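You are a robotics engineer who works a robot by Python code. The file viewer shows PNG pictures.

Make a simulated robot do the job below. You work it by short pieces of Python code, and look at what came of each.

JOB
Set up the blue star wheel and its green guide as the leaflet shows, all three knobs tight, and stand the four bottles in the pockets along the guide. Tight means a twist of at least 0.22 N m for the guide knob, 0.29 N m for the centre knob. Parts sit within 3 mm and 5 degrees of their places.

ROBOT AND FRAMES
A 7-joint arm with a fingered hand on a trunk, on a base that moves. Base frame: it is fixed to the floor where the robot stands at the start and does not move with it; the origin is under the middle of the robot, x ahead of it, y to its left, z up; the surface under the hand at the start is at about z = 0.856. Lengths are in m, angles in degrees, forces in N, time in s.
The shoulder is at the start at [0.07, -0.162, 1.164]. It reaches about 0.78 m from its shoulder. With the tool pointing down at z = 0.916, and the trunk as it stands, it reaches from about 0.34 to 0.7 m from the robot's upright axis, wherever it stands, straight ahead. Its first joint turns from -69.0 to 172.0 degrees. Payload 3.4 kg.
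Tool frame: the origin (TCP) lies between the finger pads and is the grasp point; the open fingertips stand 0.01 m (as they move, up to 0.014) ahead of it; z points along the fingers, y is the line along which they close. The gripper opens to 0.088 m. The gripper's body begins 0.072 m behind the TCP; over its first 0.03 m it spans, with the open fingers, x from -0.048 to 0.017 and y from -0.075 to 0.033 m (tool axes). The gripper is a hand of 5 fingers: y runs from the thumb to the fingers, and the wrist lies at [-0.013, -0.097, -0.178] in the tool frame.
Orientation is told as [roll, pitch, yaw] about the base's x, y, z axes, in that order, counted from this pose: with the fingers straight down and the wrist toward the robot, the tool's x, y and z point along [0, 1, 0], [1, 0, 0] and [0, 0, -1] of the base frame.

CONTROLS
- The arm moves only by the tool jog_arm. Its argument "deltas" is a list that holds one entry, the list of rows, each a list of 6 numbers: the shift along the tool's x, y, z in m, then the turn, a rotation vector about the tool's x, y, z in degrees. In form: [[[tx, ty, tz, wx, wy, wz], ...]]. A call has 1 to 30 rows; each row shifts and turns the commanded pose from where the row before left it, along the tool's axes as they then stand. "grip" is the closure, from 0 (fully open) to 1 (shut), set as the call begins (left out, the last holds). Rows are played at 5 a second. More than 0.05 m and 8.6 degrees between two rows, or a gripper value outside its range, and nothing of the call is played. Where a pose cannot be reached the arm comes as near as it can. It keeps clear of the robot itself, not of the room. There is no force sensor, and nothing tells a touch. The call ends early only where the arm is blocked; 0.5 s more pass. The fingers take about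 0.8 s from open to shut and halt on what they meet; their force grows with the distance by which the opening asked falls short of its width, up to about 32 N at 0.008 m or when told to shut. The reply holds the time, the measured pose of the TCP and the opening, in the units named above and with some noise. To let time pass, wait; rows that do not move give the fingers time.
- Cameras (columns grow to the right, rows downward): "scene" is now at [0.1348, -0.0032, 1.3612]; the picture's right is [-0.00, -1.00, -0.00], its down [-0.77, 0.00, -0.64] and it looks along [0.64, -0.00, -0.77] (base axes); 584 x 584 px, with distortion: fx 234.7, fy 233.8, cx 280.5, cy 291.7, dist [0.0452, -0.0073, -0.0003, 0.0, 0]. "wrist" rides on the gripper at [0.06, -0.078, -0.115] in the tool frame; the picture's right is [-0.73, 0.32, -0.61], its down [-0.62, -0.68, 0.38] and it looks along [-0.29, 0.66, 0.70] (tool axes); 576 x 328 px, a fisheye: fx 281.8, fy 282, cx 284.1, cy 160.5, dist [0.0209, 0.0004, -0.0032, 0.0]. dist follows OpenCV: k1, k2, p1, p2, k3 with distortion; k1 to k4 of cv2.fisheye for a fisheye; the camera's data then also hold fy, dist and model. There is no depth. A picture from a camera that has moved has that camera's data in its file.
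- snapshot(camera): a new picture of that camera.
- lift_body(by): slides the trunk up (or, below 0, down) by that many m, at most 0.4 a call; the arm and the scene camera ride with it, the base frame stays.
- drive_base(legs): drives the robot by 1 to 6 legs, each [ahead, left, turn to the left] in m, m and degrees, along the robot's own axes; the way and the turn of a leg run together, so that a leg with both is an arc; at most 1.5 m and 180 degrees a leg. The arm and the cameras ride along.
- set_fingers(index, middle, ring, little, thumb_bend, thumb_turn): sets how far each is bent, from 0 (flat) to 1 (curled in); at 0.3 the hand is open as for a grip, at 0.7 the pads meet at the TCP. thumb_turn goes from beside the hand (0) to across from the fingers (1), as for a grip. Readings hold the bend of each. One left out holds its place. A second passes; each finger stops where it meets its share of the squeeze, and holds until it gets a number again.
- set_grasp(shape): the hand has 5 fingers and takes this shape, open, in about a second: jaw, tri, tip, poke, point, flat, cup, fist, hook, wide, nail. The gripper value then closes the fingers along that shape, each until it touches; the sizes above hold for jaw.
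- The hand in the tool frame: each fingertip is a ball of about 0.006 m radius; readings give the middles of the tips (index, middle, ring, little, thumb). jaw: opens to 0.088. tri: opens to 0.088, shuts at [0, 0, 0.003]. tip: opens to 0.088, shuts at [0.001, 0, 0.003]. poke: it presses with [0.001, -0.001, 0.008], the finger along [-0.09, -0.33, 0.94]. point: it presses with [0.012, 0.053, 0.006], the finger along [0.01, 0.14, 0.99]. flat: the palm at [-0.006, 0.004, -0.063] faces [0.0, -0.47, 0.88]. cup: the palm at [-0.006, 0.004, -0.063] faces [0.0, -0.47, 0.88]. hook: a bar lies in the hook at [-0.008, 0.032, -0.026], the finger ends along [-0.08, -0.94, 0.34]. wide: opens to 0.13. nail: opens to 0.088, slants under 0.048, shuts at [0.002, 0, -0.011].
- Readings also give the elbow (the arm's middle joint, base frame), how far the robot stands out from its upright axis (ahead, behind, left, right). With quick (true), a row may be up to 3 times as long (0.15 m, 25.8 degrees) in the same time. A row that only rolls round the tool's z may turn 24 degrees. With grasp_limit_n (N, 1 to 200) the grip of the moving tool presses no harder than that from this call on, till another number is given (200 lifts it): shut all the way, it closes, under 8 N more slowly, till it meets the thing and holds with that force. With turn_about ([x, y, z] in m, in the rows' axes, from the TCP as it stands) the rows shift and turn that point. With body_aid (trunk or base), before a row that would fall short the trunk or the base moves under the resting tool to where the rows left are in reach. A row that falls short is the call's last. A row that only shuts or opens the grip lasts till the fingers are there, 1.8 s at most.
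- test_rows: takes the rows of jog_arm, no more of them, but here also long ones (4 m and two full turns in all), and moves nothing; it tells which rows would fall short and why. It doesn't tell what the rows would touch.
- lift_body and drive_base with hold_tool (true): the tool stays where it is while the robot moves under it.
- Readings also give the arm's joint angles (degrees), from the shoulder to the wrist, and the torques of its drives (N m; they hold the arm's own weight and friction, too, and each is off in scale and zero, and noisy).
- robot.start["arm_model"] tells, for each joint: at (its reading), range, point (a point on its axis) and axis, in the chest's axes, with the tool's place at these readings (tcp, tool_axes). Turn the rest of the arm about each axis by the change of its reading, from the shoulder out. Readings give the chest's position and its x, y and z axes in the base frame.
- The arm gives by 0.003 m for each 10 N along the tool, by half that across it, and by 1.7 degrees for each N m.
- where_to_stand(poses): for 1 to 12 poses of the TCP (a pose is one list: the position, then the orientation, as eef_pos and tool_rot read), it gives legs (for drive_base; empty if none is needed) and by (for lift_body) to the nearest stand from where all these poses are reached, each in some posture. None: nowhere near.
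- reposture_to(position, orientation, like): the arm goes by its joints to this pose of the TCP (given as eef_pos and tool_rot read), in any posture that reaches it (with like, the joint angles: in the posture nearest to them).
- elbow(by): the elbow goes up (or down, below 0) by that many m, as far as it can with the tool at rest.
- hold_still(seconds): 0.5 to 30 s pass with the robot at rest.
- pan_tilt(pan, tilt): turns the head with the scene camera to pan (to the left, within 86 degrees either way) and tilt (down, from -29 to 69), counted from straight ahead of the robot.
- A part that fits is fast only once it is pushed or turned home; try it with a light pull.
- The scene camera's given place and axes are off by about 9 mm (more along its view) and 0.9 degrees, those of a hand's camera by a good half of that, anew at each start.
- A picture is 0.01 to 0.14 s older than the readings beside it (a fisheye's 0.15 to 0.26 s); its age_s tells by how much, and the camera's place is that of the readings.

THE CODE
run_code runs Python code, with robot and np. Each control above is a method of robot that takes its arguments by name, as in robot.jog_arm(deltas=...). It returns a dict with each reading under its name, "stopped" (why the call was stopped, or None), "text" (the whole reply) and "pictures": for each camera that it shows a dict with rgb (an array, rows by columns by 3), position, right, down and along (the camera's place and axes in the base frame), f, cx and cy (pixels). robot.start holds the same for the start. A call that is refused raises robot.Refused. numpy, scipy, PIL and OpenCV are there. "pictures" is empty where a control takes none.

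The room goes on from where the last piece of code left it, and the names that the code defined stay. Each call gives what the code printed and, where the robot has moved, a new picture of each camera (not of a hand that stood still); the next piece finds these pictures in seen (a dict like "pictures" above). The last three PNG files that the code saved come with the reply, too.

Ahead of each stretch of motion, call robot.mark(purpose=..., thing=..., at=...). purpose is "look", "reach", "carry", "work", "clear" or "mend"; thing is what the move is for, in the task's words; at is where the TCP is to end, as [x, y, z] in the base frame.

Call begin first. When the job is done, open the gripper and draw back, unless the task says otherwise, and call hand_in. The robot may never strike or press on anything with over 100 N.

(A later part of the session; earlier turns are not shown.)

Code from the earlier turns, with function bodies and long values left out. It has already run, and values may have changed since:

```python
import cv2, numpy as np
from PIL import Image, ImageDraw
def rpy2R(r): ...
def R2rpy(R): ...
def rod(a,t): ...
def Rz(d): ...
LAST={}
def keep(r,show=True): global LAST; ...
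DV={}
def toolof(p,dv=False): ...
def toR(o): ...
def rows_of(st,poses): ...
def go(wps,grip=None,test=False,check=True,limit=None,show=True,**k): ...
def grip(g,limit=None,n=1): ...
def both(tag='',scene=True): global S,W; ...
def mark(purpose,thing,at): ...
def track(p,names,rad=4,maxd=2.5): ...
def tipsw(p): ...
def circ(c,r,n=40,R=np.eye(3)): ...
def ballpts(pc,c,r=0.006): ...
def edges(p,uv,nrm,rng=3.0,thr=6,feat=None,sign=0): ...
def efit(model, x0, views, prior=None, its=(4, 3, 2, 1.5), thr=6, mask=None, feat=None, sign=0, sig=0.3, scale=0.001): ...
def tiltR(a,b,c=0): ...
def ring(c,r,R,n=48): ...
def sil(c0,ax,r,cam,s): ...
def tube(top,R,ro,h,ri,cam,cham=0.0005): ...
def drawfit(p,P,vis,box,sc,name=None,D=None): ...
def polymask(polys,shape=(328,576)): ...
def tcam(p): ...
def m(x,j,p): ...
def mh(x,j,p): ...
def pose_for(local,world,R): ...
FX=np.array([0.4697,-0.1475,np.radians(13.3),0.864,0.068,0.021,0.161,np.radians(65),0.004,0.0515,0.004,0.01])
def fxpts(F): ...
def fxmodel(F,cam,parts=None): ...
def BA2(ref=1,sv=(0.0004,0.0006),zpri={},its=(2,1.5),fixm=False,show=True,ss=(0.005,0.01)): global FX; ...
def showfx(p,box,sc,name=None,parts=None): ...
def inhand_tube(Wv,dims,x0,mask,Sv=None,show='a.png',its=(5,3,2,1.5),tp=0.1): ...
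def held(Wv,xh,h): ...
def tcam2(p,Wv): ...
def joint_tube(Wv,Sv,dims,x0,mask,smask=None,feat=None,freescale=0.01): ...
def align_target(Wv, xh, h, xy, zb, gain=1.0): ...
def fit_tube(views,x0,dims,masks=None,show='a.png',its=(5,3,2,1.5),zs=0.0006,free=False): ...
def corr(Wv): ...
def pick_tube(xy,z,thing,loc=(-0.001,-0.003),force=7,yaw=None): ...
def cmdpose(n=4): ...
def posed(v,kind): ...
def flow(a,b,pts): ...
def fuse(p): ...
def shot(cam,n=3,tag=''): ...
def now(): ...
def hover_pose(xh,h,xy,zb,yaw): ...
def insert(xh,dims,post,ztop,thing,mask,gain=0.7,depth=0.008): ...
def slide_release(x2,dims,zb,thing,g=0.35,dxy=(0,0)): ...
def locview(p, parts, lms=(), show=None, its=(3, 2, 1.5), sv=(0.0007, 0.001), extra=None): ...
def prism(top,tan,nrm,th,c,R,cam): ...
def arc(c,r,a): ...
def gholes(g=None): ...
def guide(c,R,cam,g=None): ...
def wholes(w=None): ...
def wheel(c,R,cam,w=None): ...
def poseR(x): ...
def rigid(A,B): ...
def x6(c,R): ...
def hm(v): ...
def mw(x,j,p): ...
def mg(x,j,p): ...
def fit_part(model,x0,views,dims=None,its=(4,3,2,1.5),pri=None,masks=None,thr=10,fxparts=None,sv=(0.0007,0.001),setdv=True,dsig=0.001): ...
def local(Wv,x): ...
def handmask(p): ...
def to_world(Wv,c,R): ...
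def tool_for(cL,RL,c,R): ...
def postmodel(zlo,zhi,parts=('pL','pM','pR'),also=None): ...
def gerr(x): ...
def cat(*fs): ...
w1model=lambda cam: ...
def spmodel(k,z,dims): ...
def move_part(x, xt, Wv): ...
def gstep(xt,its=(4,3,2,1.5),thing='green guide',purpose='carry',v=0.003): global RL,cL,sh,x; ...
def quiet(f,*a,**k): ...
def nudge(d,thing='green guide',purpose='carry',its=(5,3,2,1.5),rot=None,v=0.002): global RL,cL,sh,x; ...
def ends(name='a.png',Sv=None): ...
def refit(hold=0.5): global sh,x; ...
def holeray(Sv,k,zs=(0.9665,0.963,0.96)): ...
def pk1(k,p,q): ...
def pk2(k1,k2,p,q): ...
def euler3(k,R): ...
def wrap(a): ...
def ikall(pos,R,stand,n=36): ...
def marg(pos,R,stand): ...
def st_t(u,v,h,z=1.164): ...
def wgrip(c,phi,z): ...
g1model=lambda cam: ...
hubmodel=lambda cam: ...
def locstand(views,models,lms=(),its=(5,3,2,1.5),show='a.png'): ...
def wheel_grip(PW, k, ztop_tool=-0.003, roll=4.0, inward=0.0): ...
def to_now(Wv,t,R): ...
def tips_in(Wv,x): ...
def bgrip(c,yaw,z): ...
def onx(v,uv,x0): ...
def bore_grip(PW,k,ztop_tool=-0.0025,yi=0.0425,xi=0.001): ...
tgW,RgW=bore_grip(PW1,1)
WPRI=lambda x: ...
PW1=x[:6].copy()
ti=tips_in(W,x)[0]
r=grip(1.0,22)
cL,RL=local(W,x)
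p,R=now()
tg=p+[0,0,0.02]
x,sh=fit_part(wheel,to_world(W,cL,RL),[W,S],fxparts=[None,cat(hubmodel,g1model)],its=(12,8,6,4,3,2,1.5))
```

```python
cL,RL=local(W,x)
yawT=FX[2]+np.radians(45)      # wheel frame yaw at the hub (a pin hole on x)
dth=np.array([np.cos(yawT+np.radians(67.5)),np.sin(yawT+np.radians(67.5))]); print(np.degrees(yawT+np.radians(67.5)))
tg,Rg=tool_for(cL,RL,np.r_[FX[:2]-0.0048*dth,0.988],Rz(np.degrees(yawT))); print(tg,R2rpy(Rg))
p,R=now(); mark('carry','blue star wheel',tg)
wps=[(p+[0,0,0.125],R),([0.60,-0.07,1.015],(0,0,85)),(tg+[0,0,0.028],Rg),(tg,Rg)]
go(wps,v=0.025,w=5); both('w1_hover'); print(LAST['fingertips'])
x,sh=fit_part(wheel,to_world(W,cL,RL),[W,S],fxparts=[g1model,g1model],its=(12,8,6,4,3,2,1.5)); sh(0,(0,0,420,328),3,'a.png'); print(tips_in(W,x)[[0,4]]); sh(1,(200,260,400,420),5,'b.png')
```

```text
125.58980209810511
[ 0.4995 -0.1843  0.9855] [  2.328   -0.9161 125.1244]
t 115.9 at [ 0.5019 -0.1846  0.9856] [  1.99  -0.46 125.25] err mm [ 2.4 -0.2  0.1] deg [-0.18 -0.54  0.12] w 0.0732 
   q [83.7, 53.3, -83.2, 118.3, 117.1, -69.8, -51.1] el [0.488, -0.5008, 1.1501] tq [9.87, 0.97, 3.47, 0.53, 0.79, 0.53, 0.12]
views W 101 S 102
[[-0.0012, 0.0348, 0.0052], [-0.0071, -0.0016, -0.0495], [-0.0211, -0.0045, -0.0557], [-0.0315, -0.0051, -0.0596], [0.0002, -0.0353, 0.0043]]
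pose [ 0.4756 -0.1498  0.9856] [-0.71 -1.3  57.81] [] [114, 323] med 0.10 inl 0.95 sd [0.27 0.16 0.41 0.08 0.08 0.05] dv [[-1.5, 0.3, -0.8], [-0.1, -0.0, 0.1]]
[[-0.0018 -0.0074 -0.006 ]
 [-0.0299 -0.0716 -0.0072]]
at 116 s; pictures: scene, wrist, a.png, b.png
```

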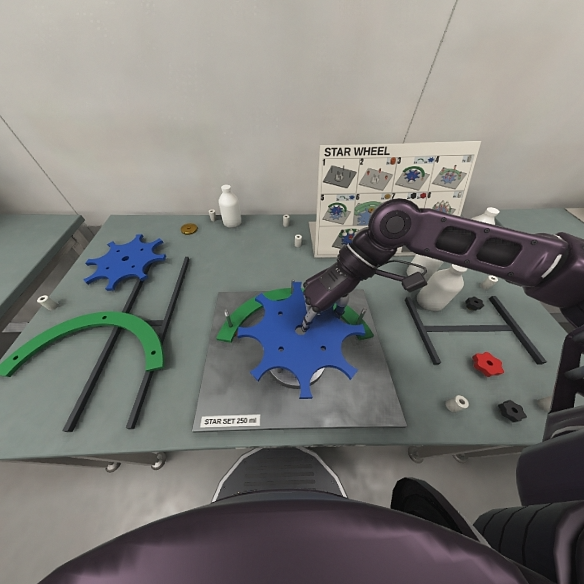

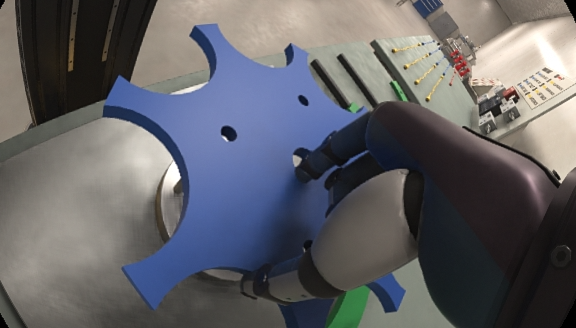

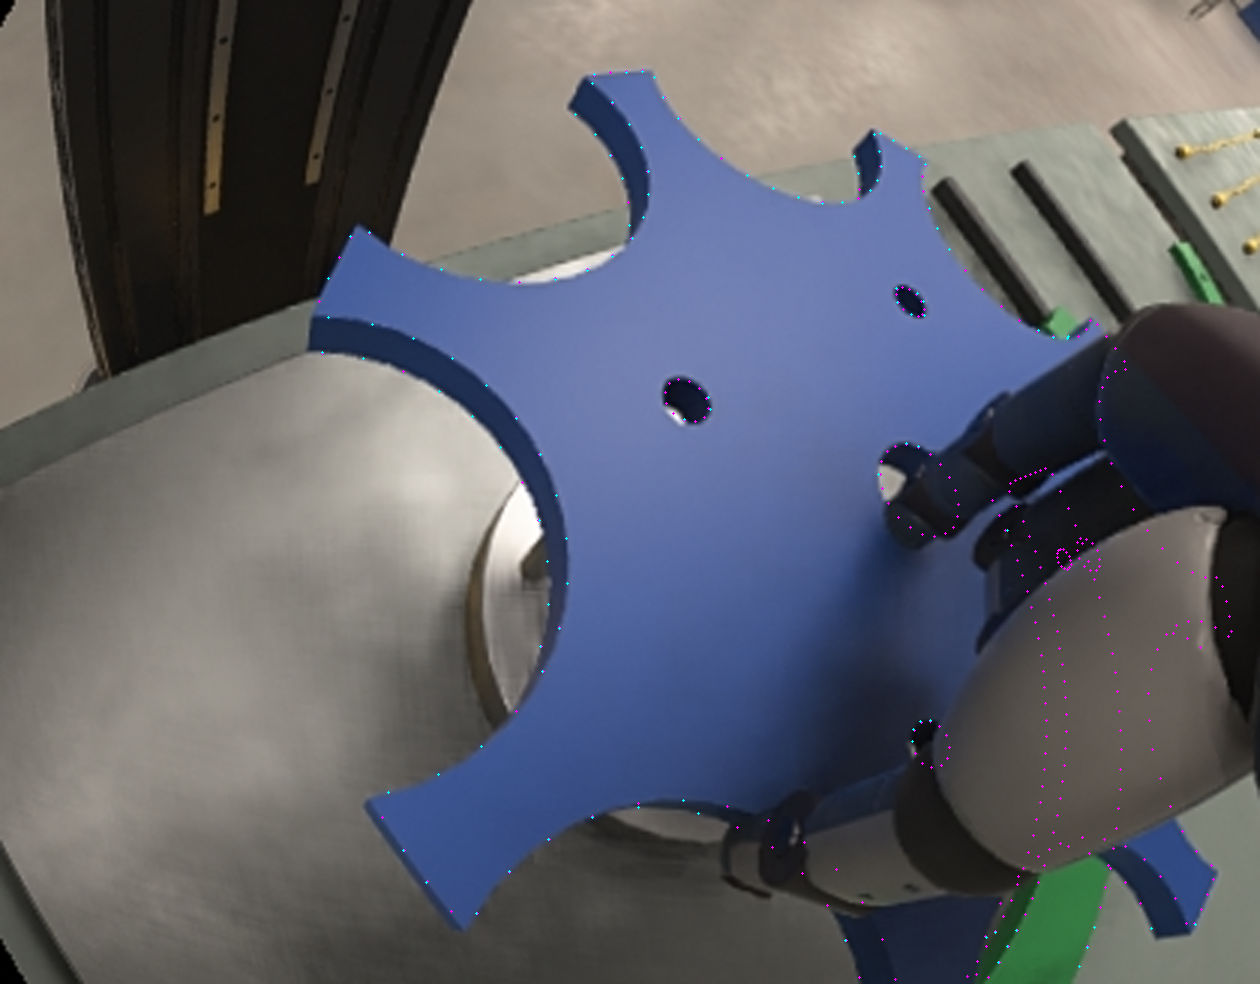

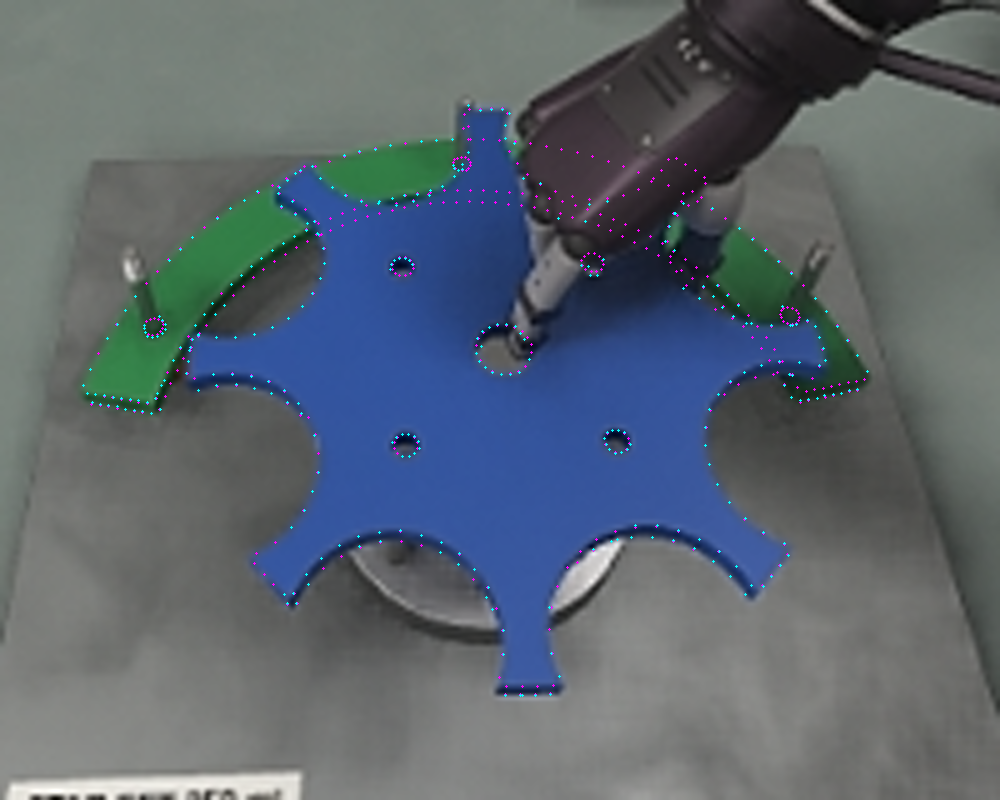

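```python
def werr(x):
    d=(x[:2]-FX[:2])*1000; dy=(np.degrees(x[5]-FX[2])-45+45)%90-45
    print('wheel off mm',d.round(2),'along/across',(d@dth).round(2),np.cross(np.r_[dth,0],np.r_[d,0])[2].round(2),'yaw err %.2f'%dy,'bottom z %.4f'%(x[2]-0.01),'tilt',np.degrees(x[3:5]).round(2))
WX=[g1model,g1model]
def wstep(xt,purpose='carry',v=0.005,its=(6,4,3,2,1.5),pre=None):
    global x,sh,cL,RL
    cL,RL=local(W,x); tg,Rg=move_part(x,xt,W); mark(purpose,'blue star wheel',tg)
    go(([(tg+[0,0,pre],Rg)] if pre else [])+[(tg,Rg)],v=v,vend=0.003,blend=0.003); both('w_step')
    x,sh=fit_part(wheel,to_world(W,cL,RL),[W,S],fxparts=WX,its=its); werr(x)
werr(x)
wstep(np.r_[FX[:2]-0.0042*dth,0.964,0,0,yawT],pre=0.012)
print(tips_in(W,x)[[0,4]]); a=sh(0,(260,120,360,210),7); b=sh(1,(278,310,328,355),14); Image.fromarray(np.hstack([a,b])).save('a.png')
```

```text
wheel off mm [ 3.64 -3.13] along/across -4.66 -1.13 yaw err -0.28 bottom z 0.9756 tilt [-0.71 -1.3 ]
t 117.6 at [ 0.4999 -0.1853  0.9608] [  2.92  -1.92 125.73] err mm [-0.9 -0.6 -2.2] deg [-0.06  0.3   0.22] w 0.0732 
   q [80.0, 53.3, -84.0, 117.1, 116.3, -68.3, -54.2] el [0.4873, -0.4992, 1.1356] tq [9.81, 1.11, 3.53, 1.36, 0.71, 0.59, 0.14]
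views W 103 S 104
pose [ 0.4728 -0.1514  0.9627] [-0.23  0.43 60.04] [] [122, 338] med 0.10 inl 0.95 sd [0.23 0.17 0.37 0.07 0.1  0.05] dv [[-0.9, 0.5, 0.0], [0.2, 0.0, -0.1]]
wheel off mm [ 0.82 -4.78] along/across -4.36 2.11 yaw err 1.95 bottom z 0.9527 tilt [-0.23  0.43]
[[-0.0028 -0.0086 -0.0054]
 [-0.0289 -0.0702 -0.0069]]
at 118 s; pictures: scene, wrist, a.png
```

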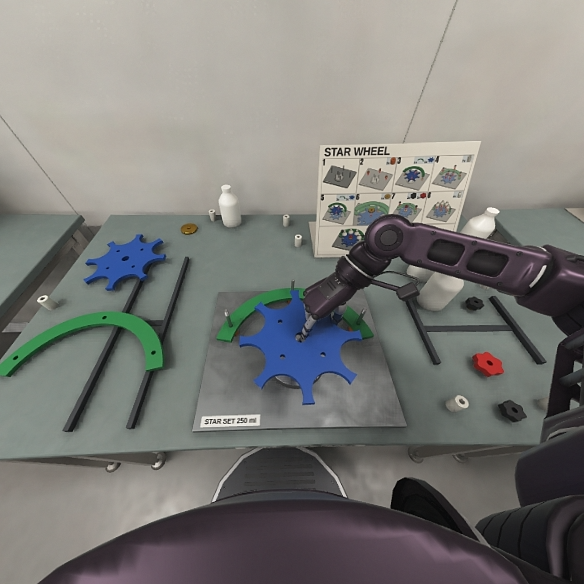

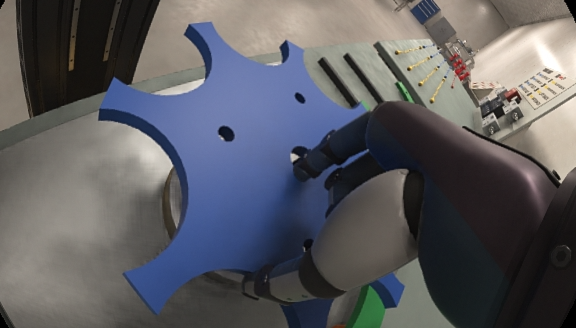

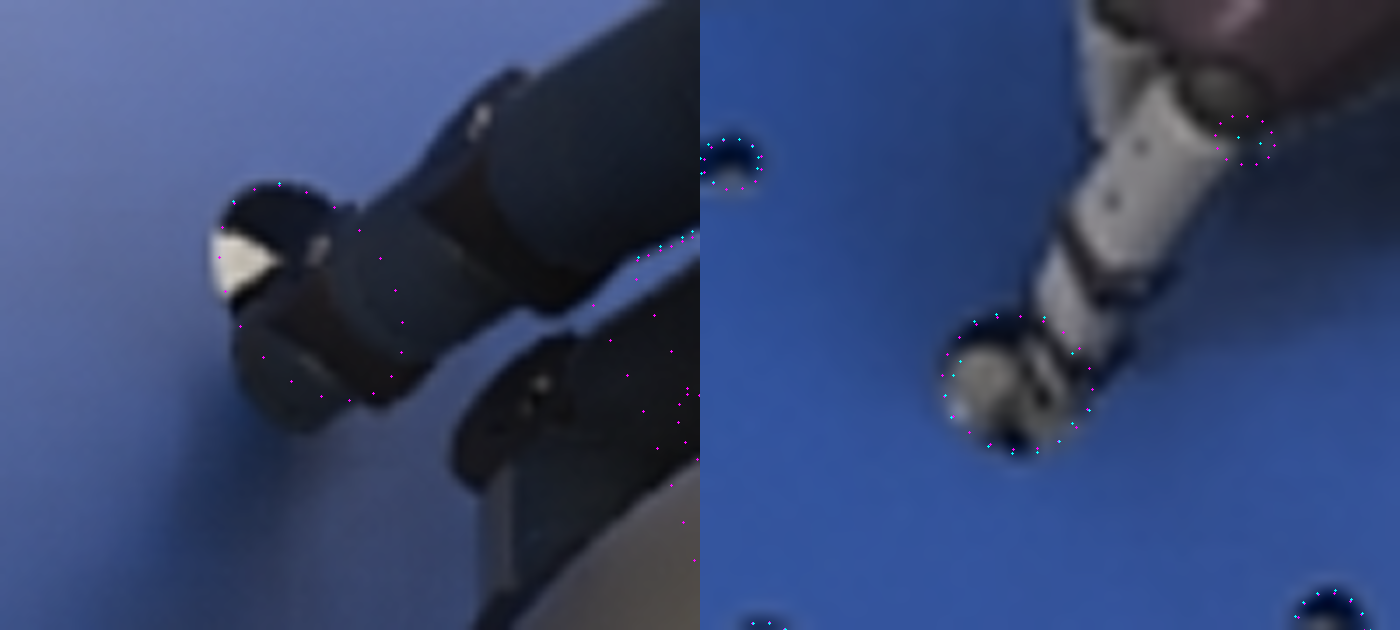

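```python
wstep(np.r_[FX[:2]-0.0044*dth,0.9575,0,0,yawT],v=0.003)
print(tips_in(W,x)[[0,4]],LAST['fingertips']); a=sh(0,(260,120,360,210),7); b=sh(1,(278,310,328,355),14); Image.fromarray(np.hstack([a,b])).save('a.png')
```

```text
t 118.9 at [ 0.4995 -0.1854  0.9579] [  2.22  -1.97 123.87] err mm [-1.  -0.4  2.3] deg [ 0.22 -0.12  0.07] w 0.0732 
   q [82.2, 54.5, -86.6, 118.5, 116.2, -65.5, -53.2] el [0.4896, -0.5051, 1.1376] tq [9.16, 0.72, 3.53, 0.54, 0.68, 0.57, 0.06]
views W 105 S 106
pose [ 0.4727 -0.1511  0.9592] [ 0.35  0.05 58.04] [] [129, 335] med 0.12 inl 0.94 sd [0.28 0.17 0.48 0.07 0.12 0.05] dv [[-0.8, 0.2, -0.6], [-0.3, -0.1, 0.0]]
wheel off mm [ 0.65 -4.47] along/across -4.01 2.08 yaw err -0.05 bottom z 0.9492 tilt [0.35 0.05]
[[-0.0027 -0.0087 -0.0053]
 [-0.0287 -0.0704 -0.0068]] [[0.0007, 0.0333, 0.0047], [-0.0071, -0.0016, -0.0495], [-0.0211, -0.0045, -0.0557], [-0.0315, -0.0051, -0.0596], [-0.0008, -0.0336, 0.004]]
at 119 s; pictures: scene, wrist, a.png
```

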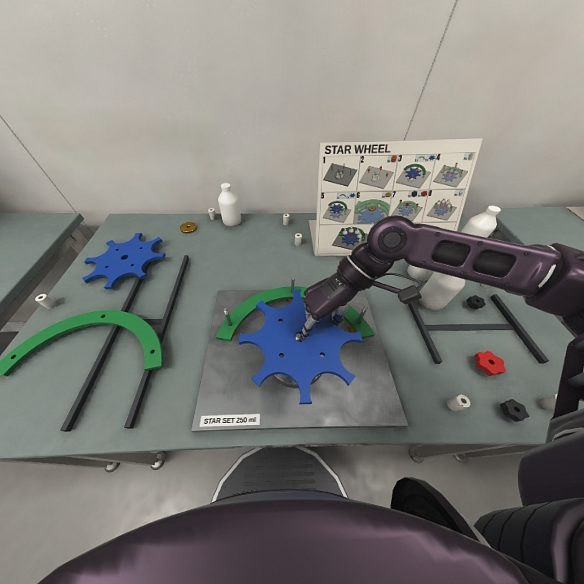

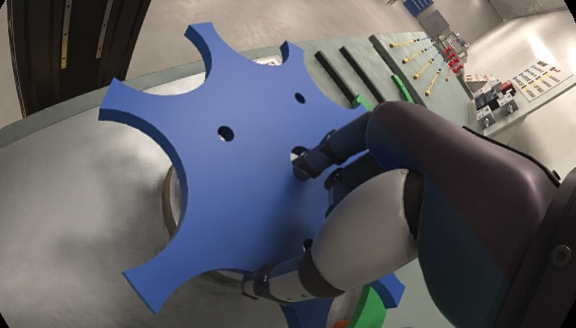

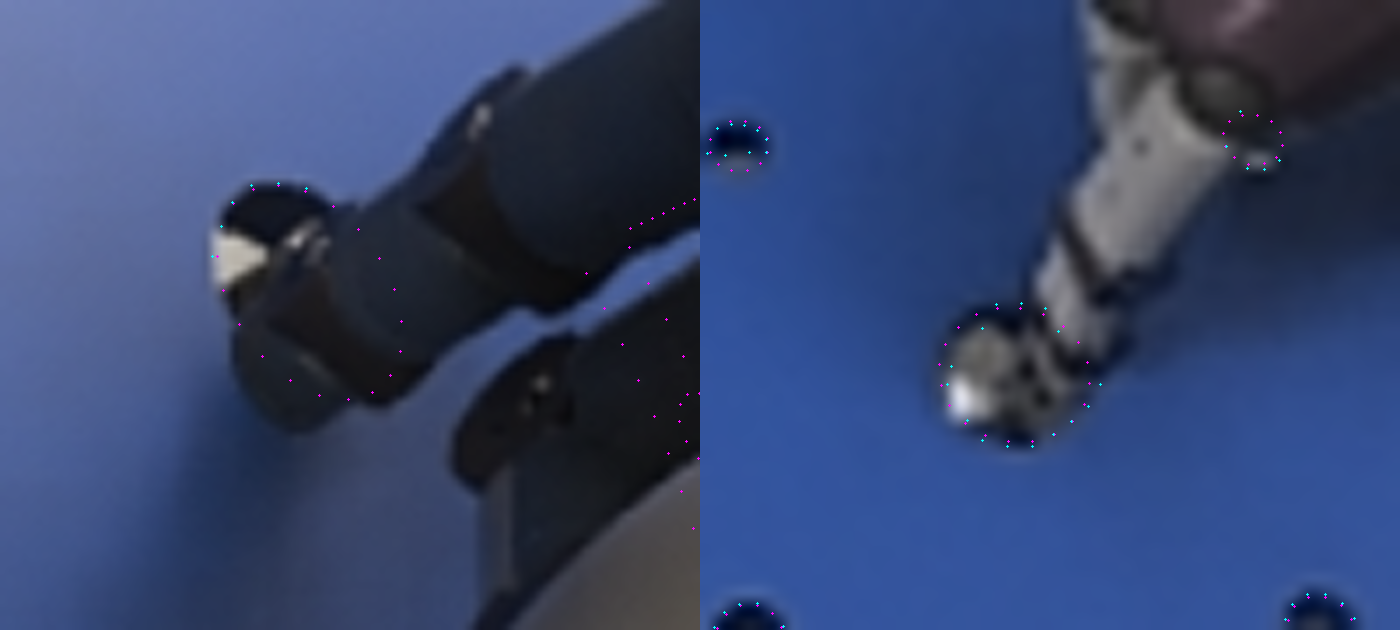

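```python
wstep(np.r_[x[:2],0.9545,0,0,yawT],v=0.003)
print(tips_in(W,x)[[0,4]],LAST['fingertips']); a=sh(0,(260,120,360,210),7); b=sh(1,(278,310,328,355),14); Image.fromarray(np.hstack([a,b])).save('a.png')
```

```text
t 119.8 at [ 0.4999 -0.1849  0.9528] [  2.25  -1.97 123.9 ] err mm [ 0.4  0.5 -0.6] deg [ 0.33  0.08 -0.02] w 0.0732 
   q [81.5, 54.3, -86.8, 118.0, 115.8, -65.3, -53.7] el [0.4857, -0.5055, 1.1351] tq [9.58, 0.54, 3.43, 0.48, 0.62, 0.42, 0.04]
views W 107 S 108
pose [ 0.4738 -0.1506  0.9552] [ 0.15  0.6  56.14] [] [128, 326] med 0.12 inl 0.95 sd [0.26 0.17 0.38 0.14 0.07 0.05] dv [[-1.2, -0.7, -0.3], [-0.1, 0.0, 0.1]]
wheel off mm [ 1.82 -3.99] along/across -4.3 0.85 yaw err -1.95 bottom z 0.9452 tilt [0.15 0.6 ]
[[-0.0027 -0.0086 -0.0054]
 [-0.029  -0.0721 -0.0062]] [[0.0007, 0.0333, 0.0047], [-0.0071, -0.0016, -0.0495], [-0.0211, -0.0045, -0.0557], [-0.0315, -0.0051, -0.0596], [0.001, -0.0354, 0.0034]]
at 120 s; pictures: scene, wrist, a.png
```

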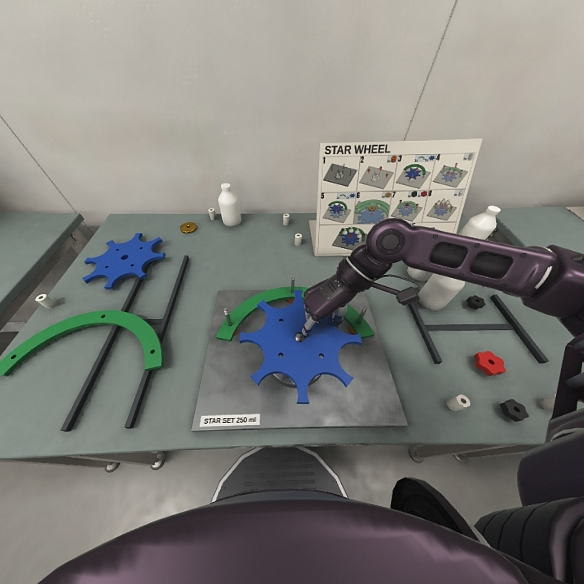

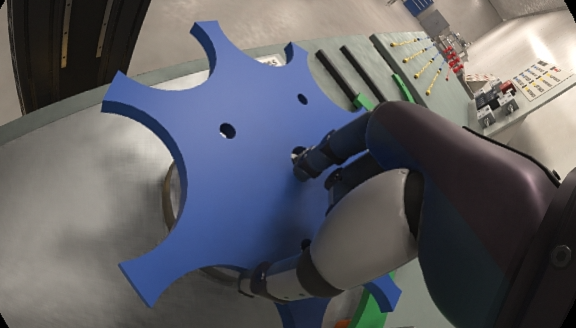

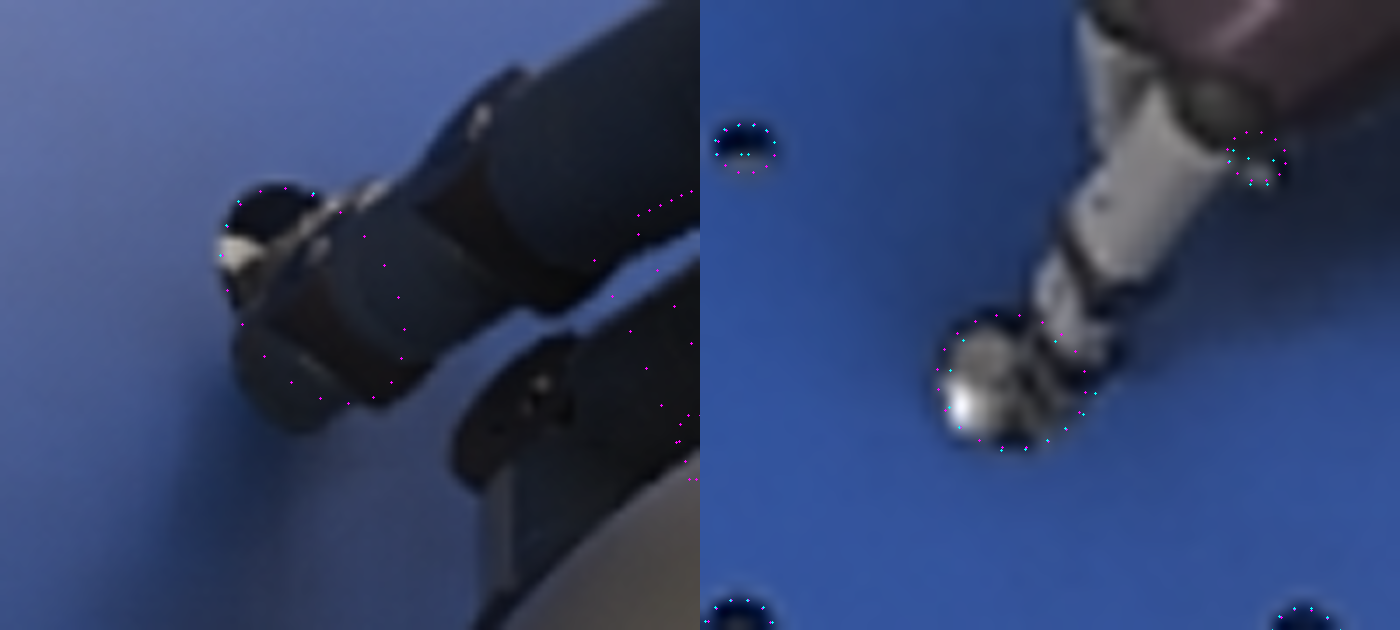

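```python
p,R=now(); mark('clear','blue star wheel',p+[0,0,0.028]); grip(0.29)
go([(p+[0,0,0.028],R)],v=0.008,vend=0.005); both('w1_on_pins')
x,sh=fit_part(wheel,np.r_[x[:2],0.954,0,0,x[5]],[W,S],fxparts=WX,its=(8,6,4,3,2,1.5)); werr(x); sh(0,(0,0,420,328),3,'a.png'); sh(1,(200,260,400,420),5,'b.png'); print(LAST['fingertips'])
```

```text
grip 0.29 w 0.0732 tips [[0.0007, 0.0333, 0.0047], [-0.0071, -0.0016, -0.0495], [-0.0211, -0.0045, -0.0557], [-0.0315, -0.0051, -0.0596], [0.001, -0.0354, 0.0034]] bend [0.43, 1.0, 1.0, 1.0, 0.37, 0.99] None
t 121.8 at [ 0.4987 -0.1842  0.9811] [  2.25  -1.95 123.94] err mm [-1.3  0.7  0.3] deg [-0.01 -0.02  0.03] w 0.0732 
   q [84.4, 54.4, -84.4, 118.8, 118.5, -67.9, -51.3] el [0.4878, -0.5043, 1.1478] tq [10.06, 0.91, 3.59, 0.89, 0.88, 0.47, 0.17]
views W 109 S 110
pose [ 0.4731 -0.1502  0.9824] [-0.16  0.3  56.62] [] [17, 337] med 0.09 inl 0.94 sd [0.29 0.16 0.46 0.18 0.17 0.08] dv [[5.0, 0.6, 24.6], [-0.2, -0.0, 0.1]]
wheel off mm [ 1.05 -3.53] along/across -3.48 1.2 yaw err -1.47 bottom z 0.9724 tilt [-0.16  0.3 ]
[[0.0007, 0.0333, 0.0047], [-0.0071, -0.0016, -0.0495], [-0.0211, -0.0045, -0.0557], [-0.0315, -0.0051, -0.0596], [0.001, -0.0354, 0.0034]]
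at 122 s; pictures: scene, wrist, a.png, b.png
```

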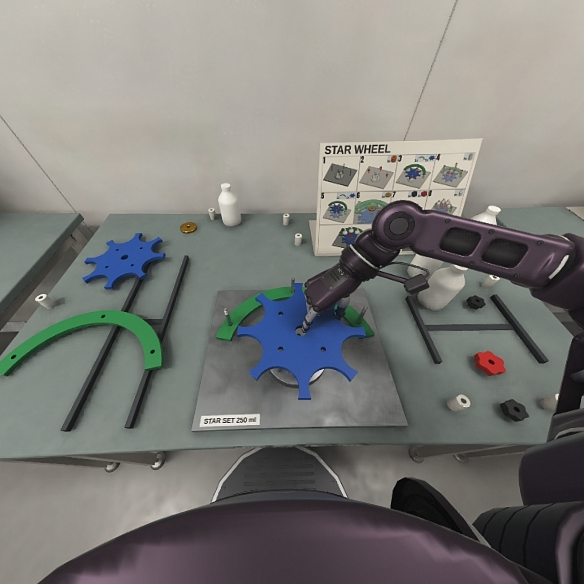

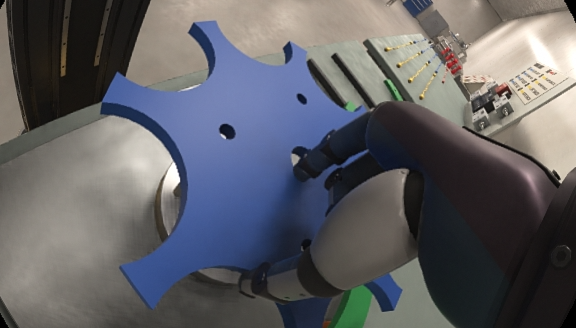

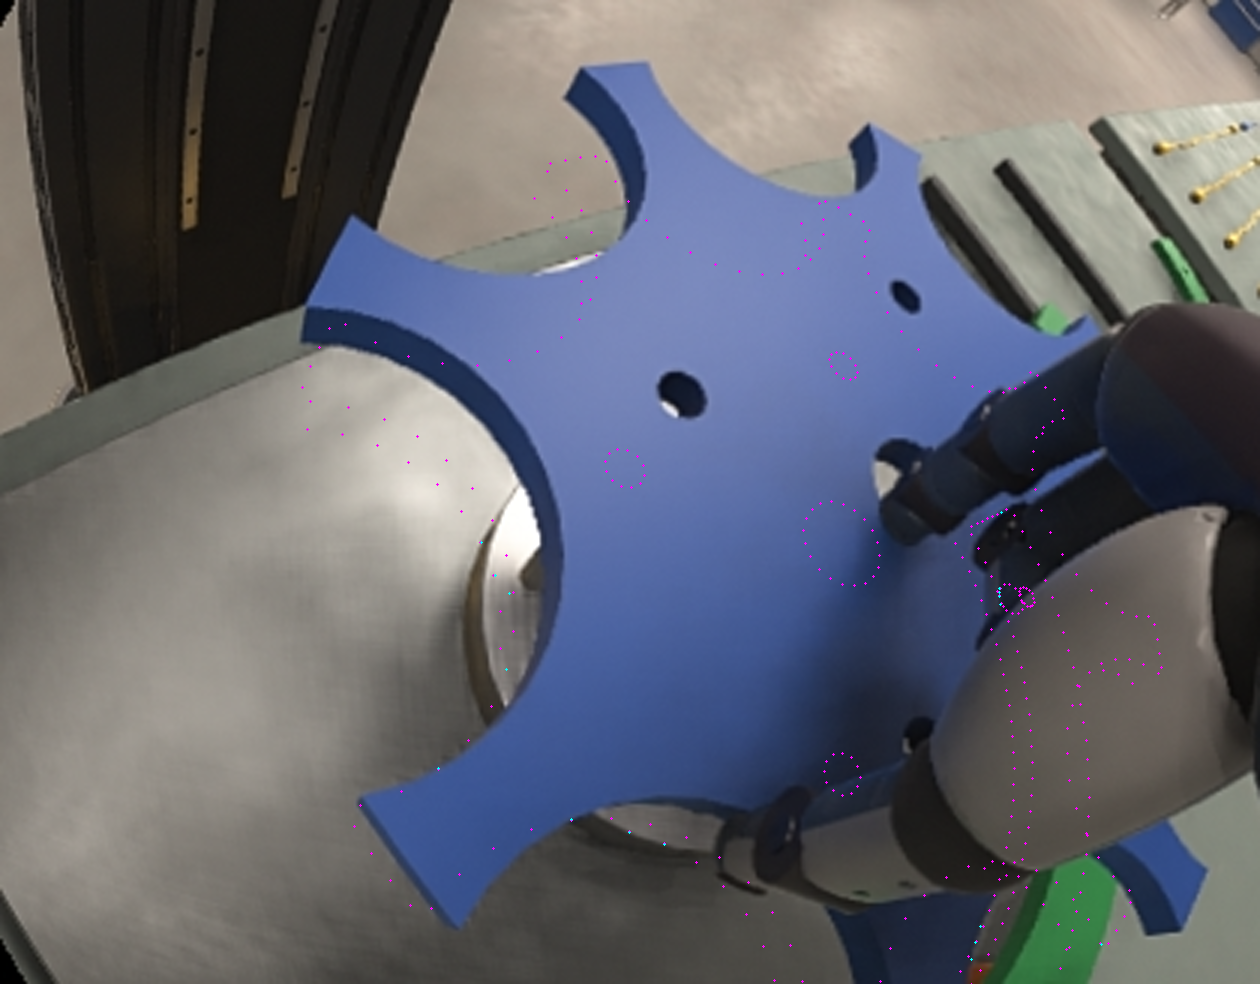

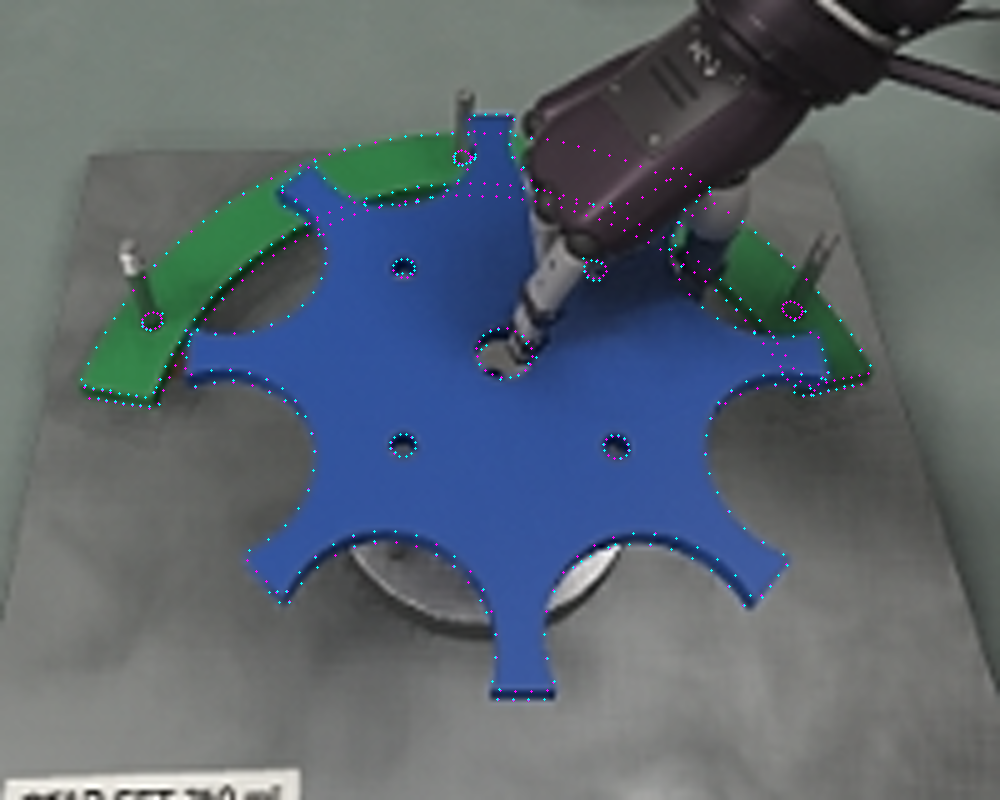

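```python
DV[W['id']]=np.zeros(6)
x,sh=fit_part(wheel,x,[W,S],fxparts=WX,its=(6,4,3,2,1.5)); werr(x)
wstep(np.r_[FX[:2]-0.0041*dth,0.9548,0,0,yawT],purpose='mend',v=0.007,pre=0.018)
print(LAST['fingertips'])
```

```text
pose [ 0.4729 -0.1501  0.9828] [-0.14  0.48 56.69] [] [131, 338] med 0.09 inl 0.95 sd [0.23 0.16 0.33 0.07 0.07 0.05] dv [[-0.9, -0.2, -0.4], [-0.1, -0.0, 0.1]]
wheel off mm [ 0.9  -3.46] along/across -3.34 1.28 yaw err -1.40 bottom z 0.9728 tilt [-0.14  0.48]
t 123.3 at [ 0.5021 -0.184   0.9527] [  1.79  -1.72 125.24] err mm [ 1.1 -0.6 -0.6] deg [-0.08 -0.03 -0.11] w 0.0732 
   q [80.8, 53.7, -85.6, 117.4, 115.5, -66.5, -54.7] el [0.4866, -0.5037, 1.1315] tq [8.56, 0.48, 3.09, 1.15, 0.5, 0.48, 0.06]
views W 111 S 112
pose [ 0.4753 -0.1504  0.9547] [ 0.02  0.01 57.9 ] [] [126, 340] med 0.10 inl 0.94 sd [0.24 0.16 0.36 0.07 0.08 0.05] dv [[-1.0, -0.0, 0.0], [-0.1, 0.0, 0.0]]
wheel off mm [ 3.3  -3.74] along/across -4.96 -0.51 yaw err -0.19 bottom z 0.9447 tilt [0.02 0.01]
[[0.0007, 0.0333, 0.0047], [-0.0071, -0.0016, -0.0495], [-0.0211, -0.0045, -0.0557], [-0.0315, -0.0051, -0.0596], [0.001, -0.0354, 0.0034]]
at 123 s; pictures: scene, wrist
```

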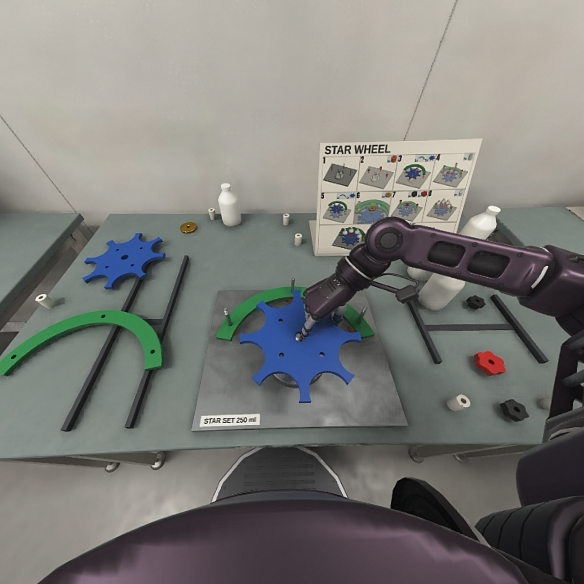

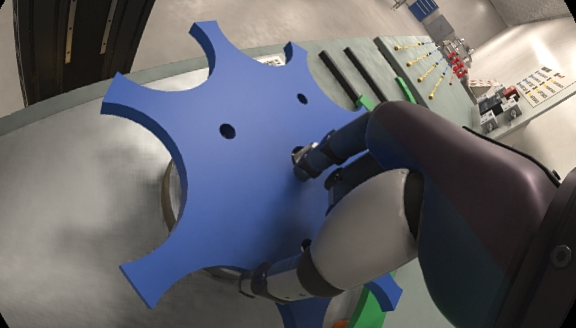

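```python
mark('clear','blue star wheel',now()[0])
r=keep(robot.set_fingers(index=0.40,thumb_bend=0.28)); print(r['fingertips'],r['bend'],r['joint torques']); both('w1_open')
x,sh=fit_part(wheel,x,[W,S],fxparts=WX,its=(6,4,3,2,1.5)); werr(x); print(tips_in(W,x)[[0,4]]); sh(0,(180,100,400,328),4,'a.png')
```

```text
t 124.6 pos [0.5016, -0.1833, 0.953] rot [2.1, -1.4, 125.1] w 0.067 q [80.8, 53.7, -85.7, 117.5, 115.3, -66.7, -54.4] stop None
[[0.0013, 0.0389, 0.0048], [-0.0071, -0.0016, -0.0495], [-0.0211, -0.0045, -0.0557], [-0.0315, -0.0051, -0.0596], [-0.0022, -0.0426, 0.0032]] [0.38, 1.0, 1.0, 1.0, 0.34, 1.0] [8.81, -0.57, 2.88, 1.68, 0.85, 0.56, 0.09]
views W 113 S 114
pose [ 0.4756 -0.1511  0.955 ] [-0.08  0.12 58.44] [] [118, 341] med 0.10 inl 0.95 sd [0.24 0.16 0.35 0.07 0.08 0.05] dv [[-0.8, -0.8, 0.1], [-0.1, -0.0, 0.1]]
wheel off mm [ 3.62 -4.51] along/across -5.77 -0.32 yaw err 0.35 bottom z 0.9450 tilt [-0.08  0.12]
[[-0.0017 -0.0035 -0.0064]
 [-0.0308 -0.0797 -0.007 ]]
at 125 s; pictures: scene, wrist, a.png
```

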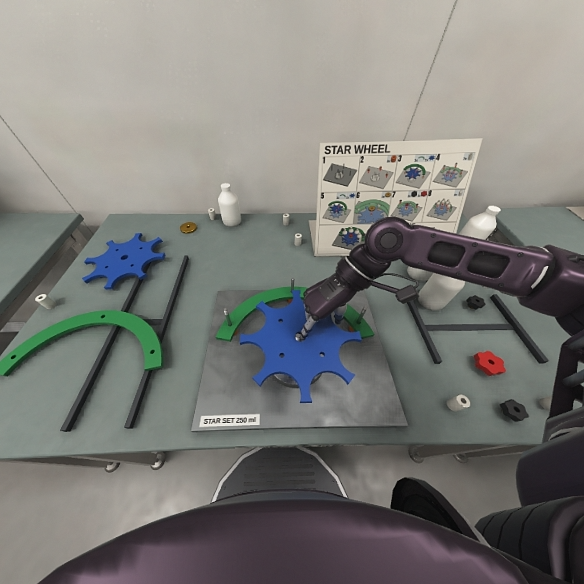

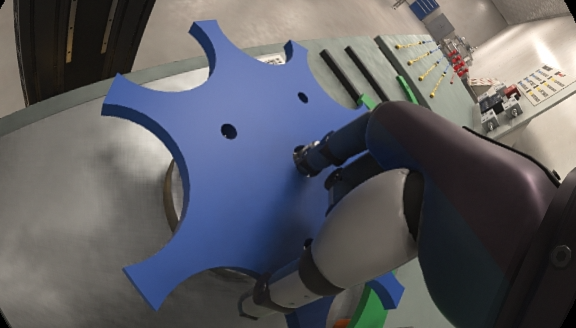

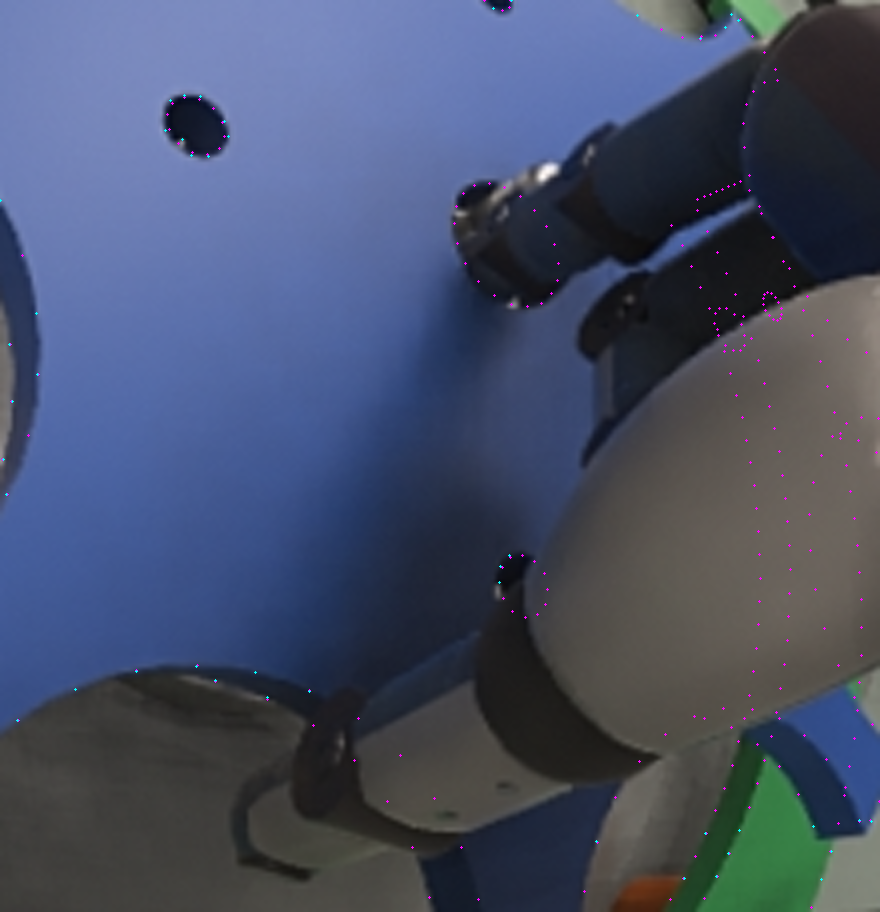

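```python
def pivot_wps(local_pt,axis,angle,shift=(0,0,0),n=6):
    p,R=now(); c=p+R@np.asarray(local_pt); out=[]
    for t in np.linspace(0,1,n+1)[1:]:
        Q=rod(axis,np.radians(angle*t))@R; out.append((c+np.asarray(shift)*t-Q@np.asarray(local_pt),Q))
    return out
dl=np.array([-dth[1],dth[0]])
th=tipsw(W)[4]; print('thumb rel. wheel: along %.4f across %.4f z %.4f'%((th[:2]-x[:2])@dth,(th[:2]-x[:2])@dl,th[2]-x[2]))
ac=(th[:2]-x[:2])@dl
wps=pivot_wps(LAST['fingertips'][4],np.r_[-dl,0],20,np.r_[-ac*dl,0.0015]); print(R2rpy(wps[-1][1]),wps[-1][0]+wps[-1][1]@LAST['fingertips'][0])
mark('work','blue star wheel',wps[-1][0]); go(wps,v=0.02,w=3,blend=0.002); both('w1_pitched')
x,sh=fit_part(wheel,x,[W,S],fxparts=WX,its=(8,6,4,3,2,1.5)); werr(x); sh(0,(0,0,420,328),3,'a.png')
th=tipsw(W)[4]; print('thumb rel. wheel: along %.4f across %.4f z %.4f'%((th[:2]-x[:2])@dth,(th[:2]-x[:2])@dl,th[2]-x[2]),tipsw(W)[0])
```

```text
thumb rel. wheel: along -0.0854 across -0.0026 z -0.0070
[  2.237  -21.4396 125.0643] [ 0.4793 -0.1593  0.9778]
t 126.9 at [ 0.5022 -0.1897  0.9684] [  2.24 -21.64 125.19] err mm [-0.2 -0.2  0.4] deg [0.16 0.12 0.13] w 0.0751 
   q [70.5, 58.3, -78.6, 109.6, 135.0, -66.7, -74.5] el [0.4664, -0.5231, 1.1095] tq [9.21, 1.69, 3.23, 1.58, 0.67, 0.31, 0.15]
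views W 115 S 116
pose [ 0.4756 -0.1513  0.9549] [ 0.16  0.09 58.47] [] [151, 356] med 0.11 inl 0.97 sd [0.24 0.17 0.33 0.07 0.07 0.05] dv [[-1.5, 1.2, 0.2], [-0.1, 0.0, 0.1]]
wheel off mm [ 3.63 -4.7 ] along/across -5.94 -0.22 yaw err 0.38 bottom z 0.9449 tilt [0.16 0.09]
thumb rel. wheel: along -0.0916 across -0.0021 z -0.0062 [ 0.4751 -0.161   0.9795]
at 127 s; pictures: scene, wrist, a.png
```

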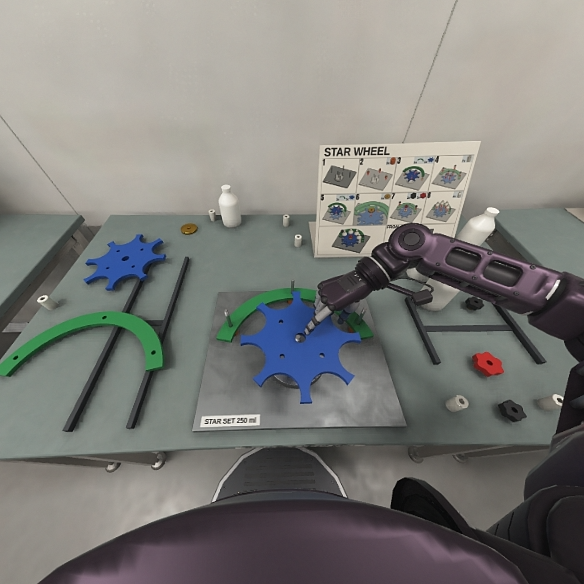

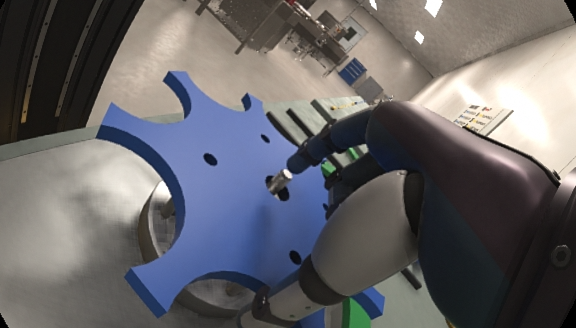

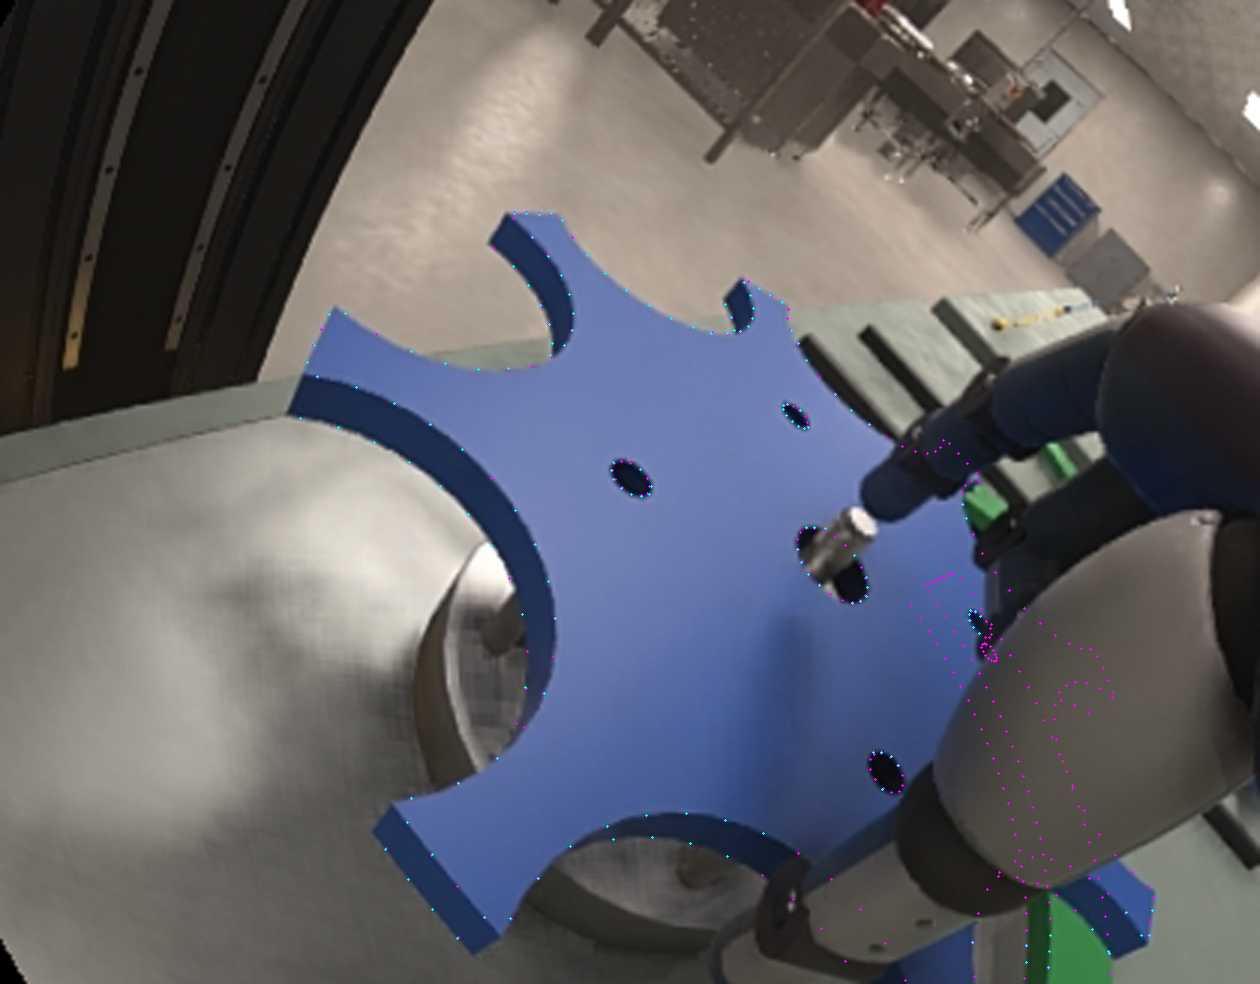

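```python
def push(al,ac=0,dz=0,v=0.003):
    global x,sh
    p,R=now(); tg=p+np.r_[al*dth+ac*dl,dz]; mark('work','blue star wheel',tg); go([(tg,R)],v=v,vend=min(v,0.002),show=False); quiet(both,'push')
    x,sh=fit_part(wheel,x,[W,S],fxparts=WX,its=(8,6,4,3,2,1.5)); werr(x)
    th=tipsw(W)[4]; print('thumb rel. wheel: along %.4f across %.4f z %.4f'%((th[:2]-x[:2])@dth,(th[:2]-x[:2])@dl,th[2]-x[2]),LAST['fingertips'][4])
push(0.0135,0.0025,0.001); sh(0,(0,0,420,328),3,'a.png')
```

```text
pose [ 0.4758 -0.1513  0.9547] [-0.03  0.05 58.45] [] [142, 349] med 0.09 inl 0.95 sd [0.25 0.16 0.36 0.07 0.07 0.05] dv [[-1.1, 0.5, 0.5], [-0.2, 0.0, 0.0]]
wheel off mm [ 3.8  -4.67] along/across -6.01 -0.37 yaw err 0.36 bottom z 0.9447 tilt [-0.03  0.05]
thumb rel. wheel: along -0.0796 across 0.0010 z -0.0040 [-0.0031, -0.0512, 0.0004]
at 129 s; pictures: scene, wrist, a.png
```

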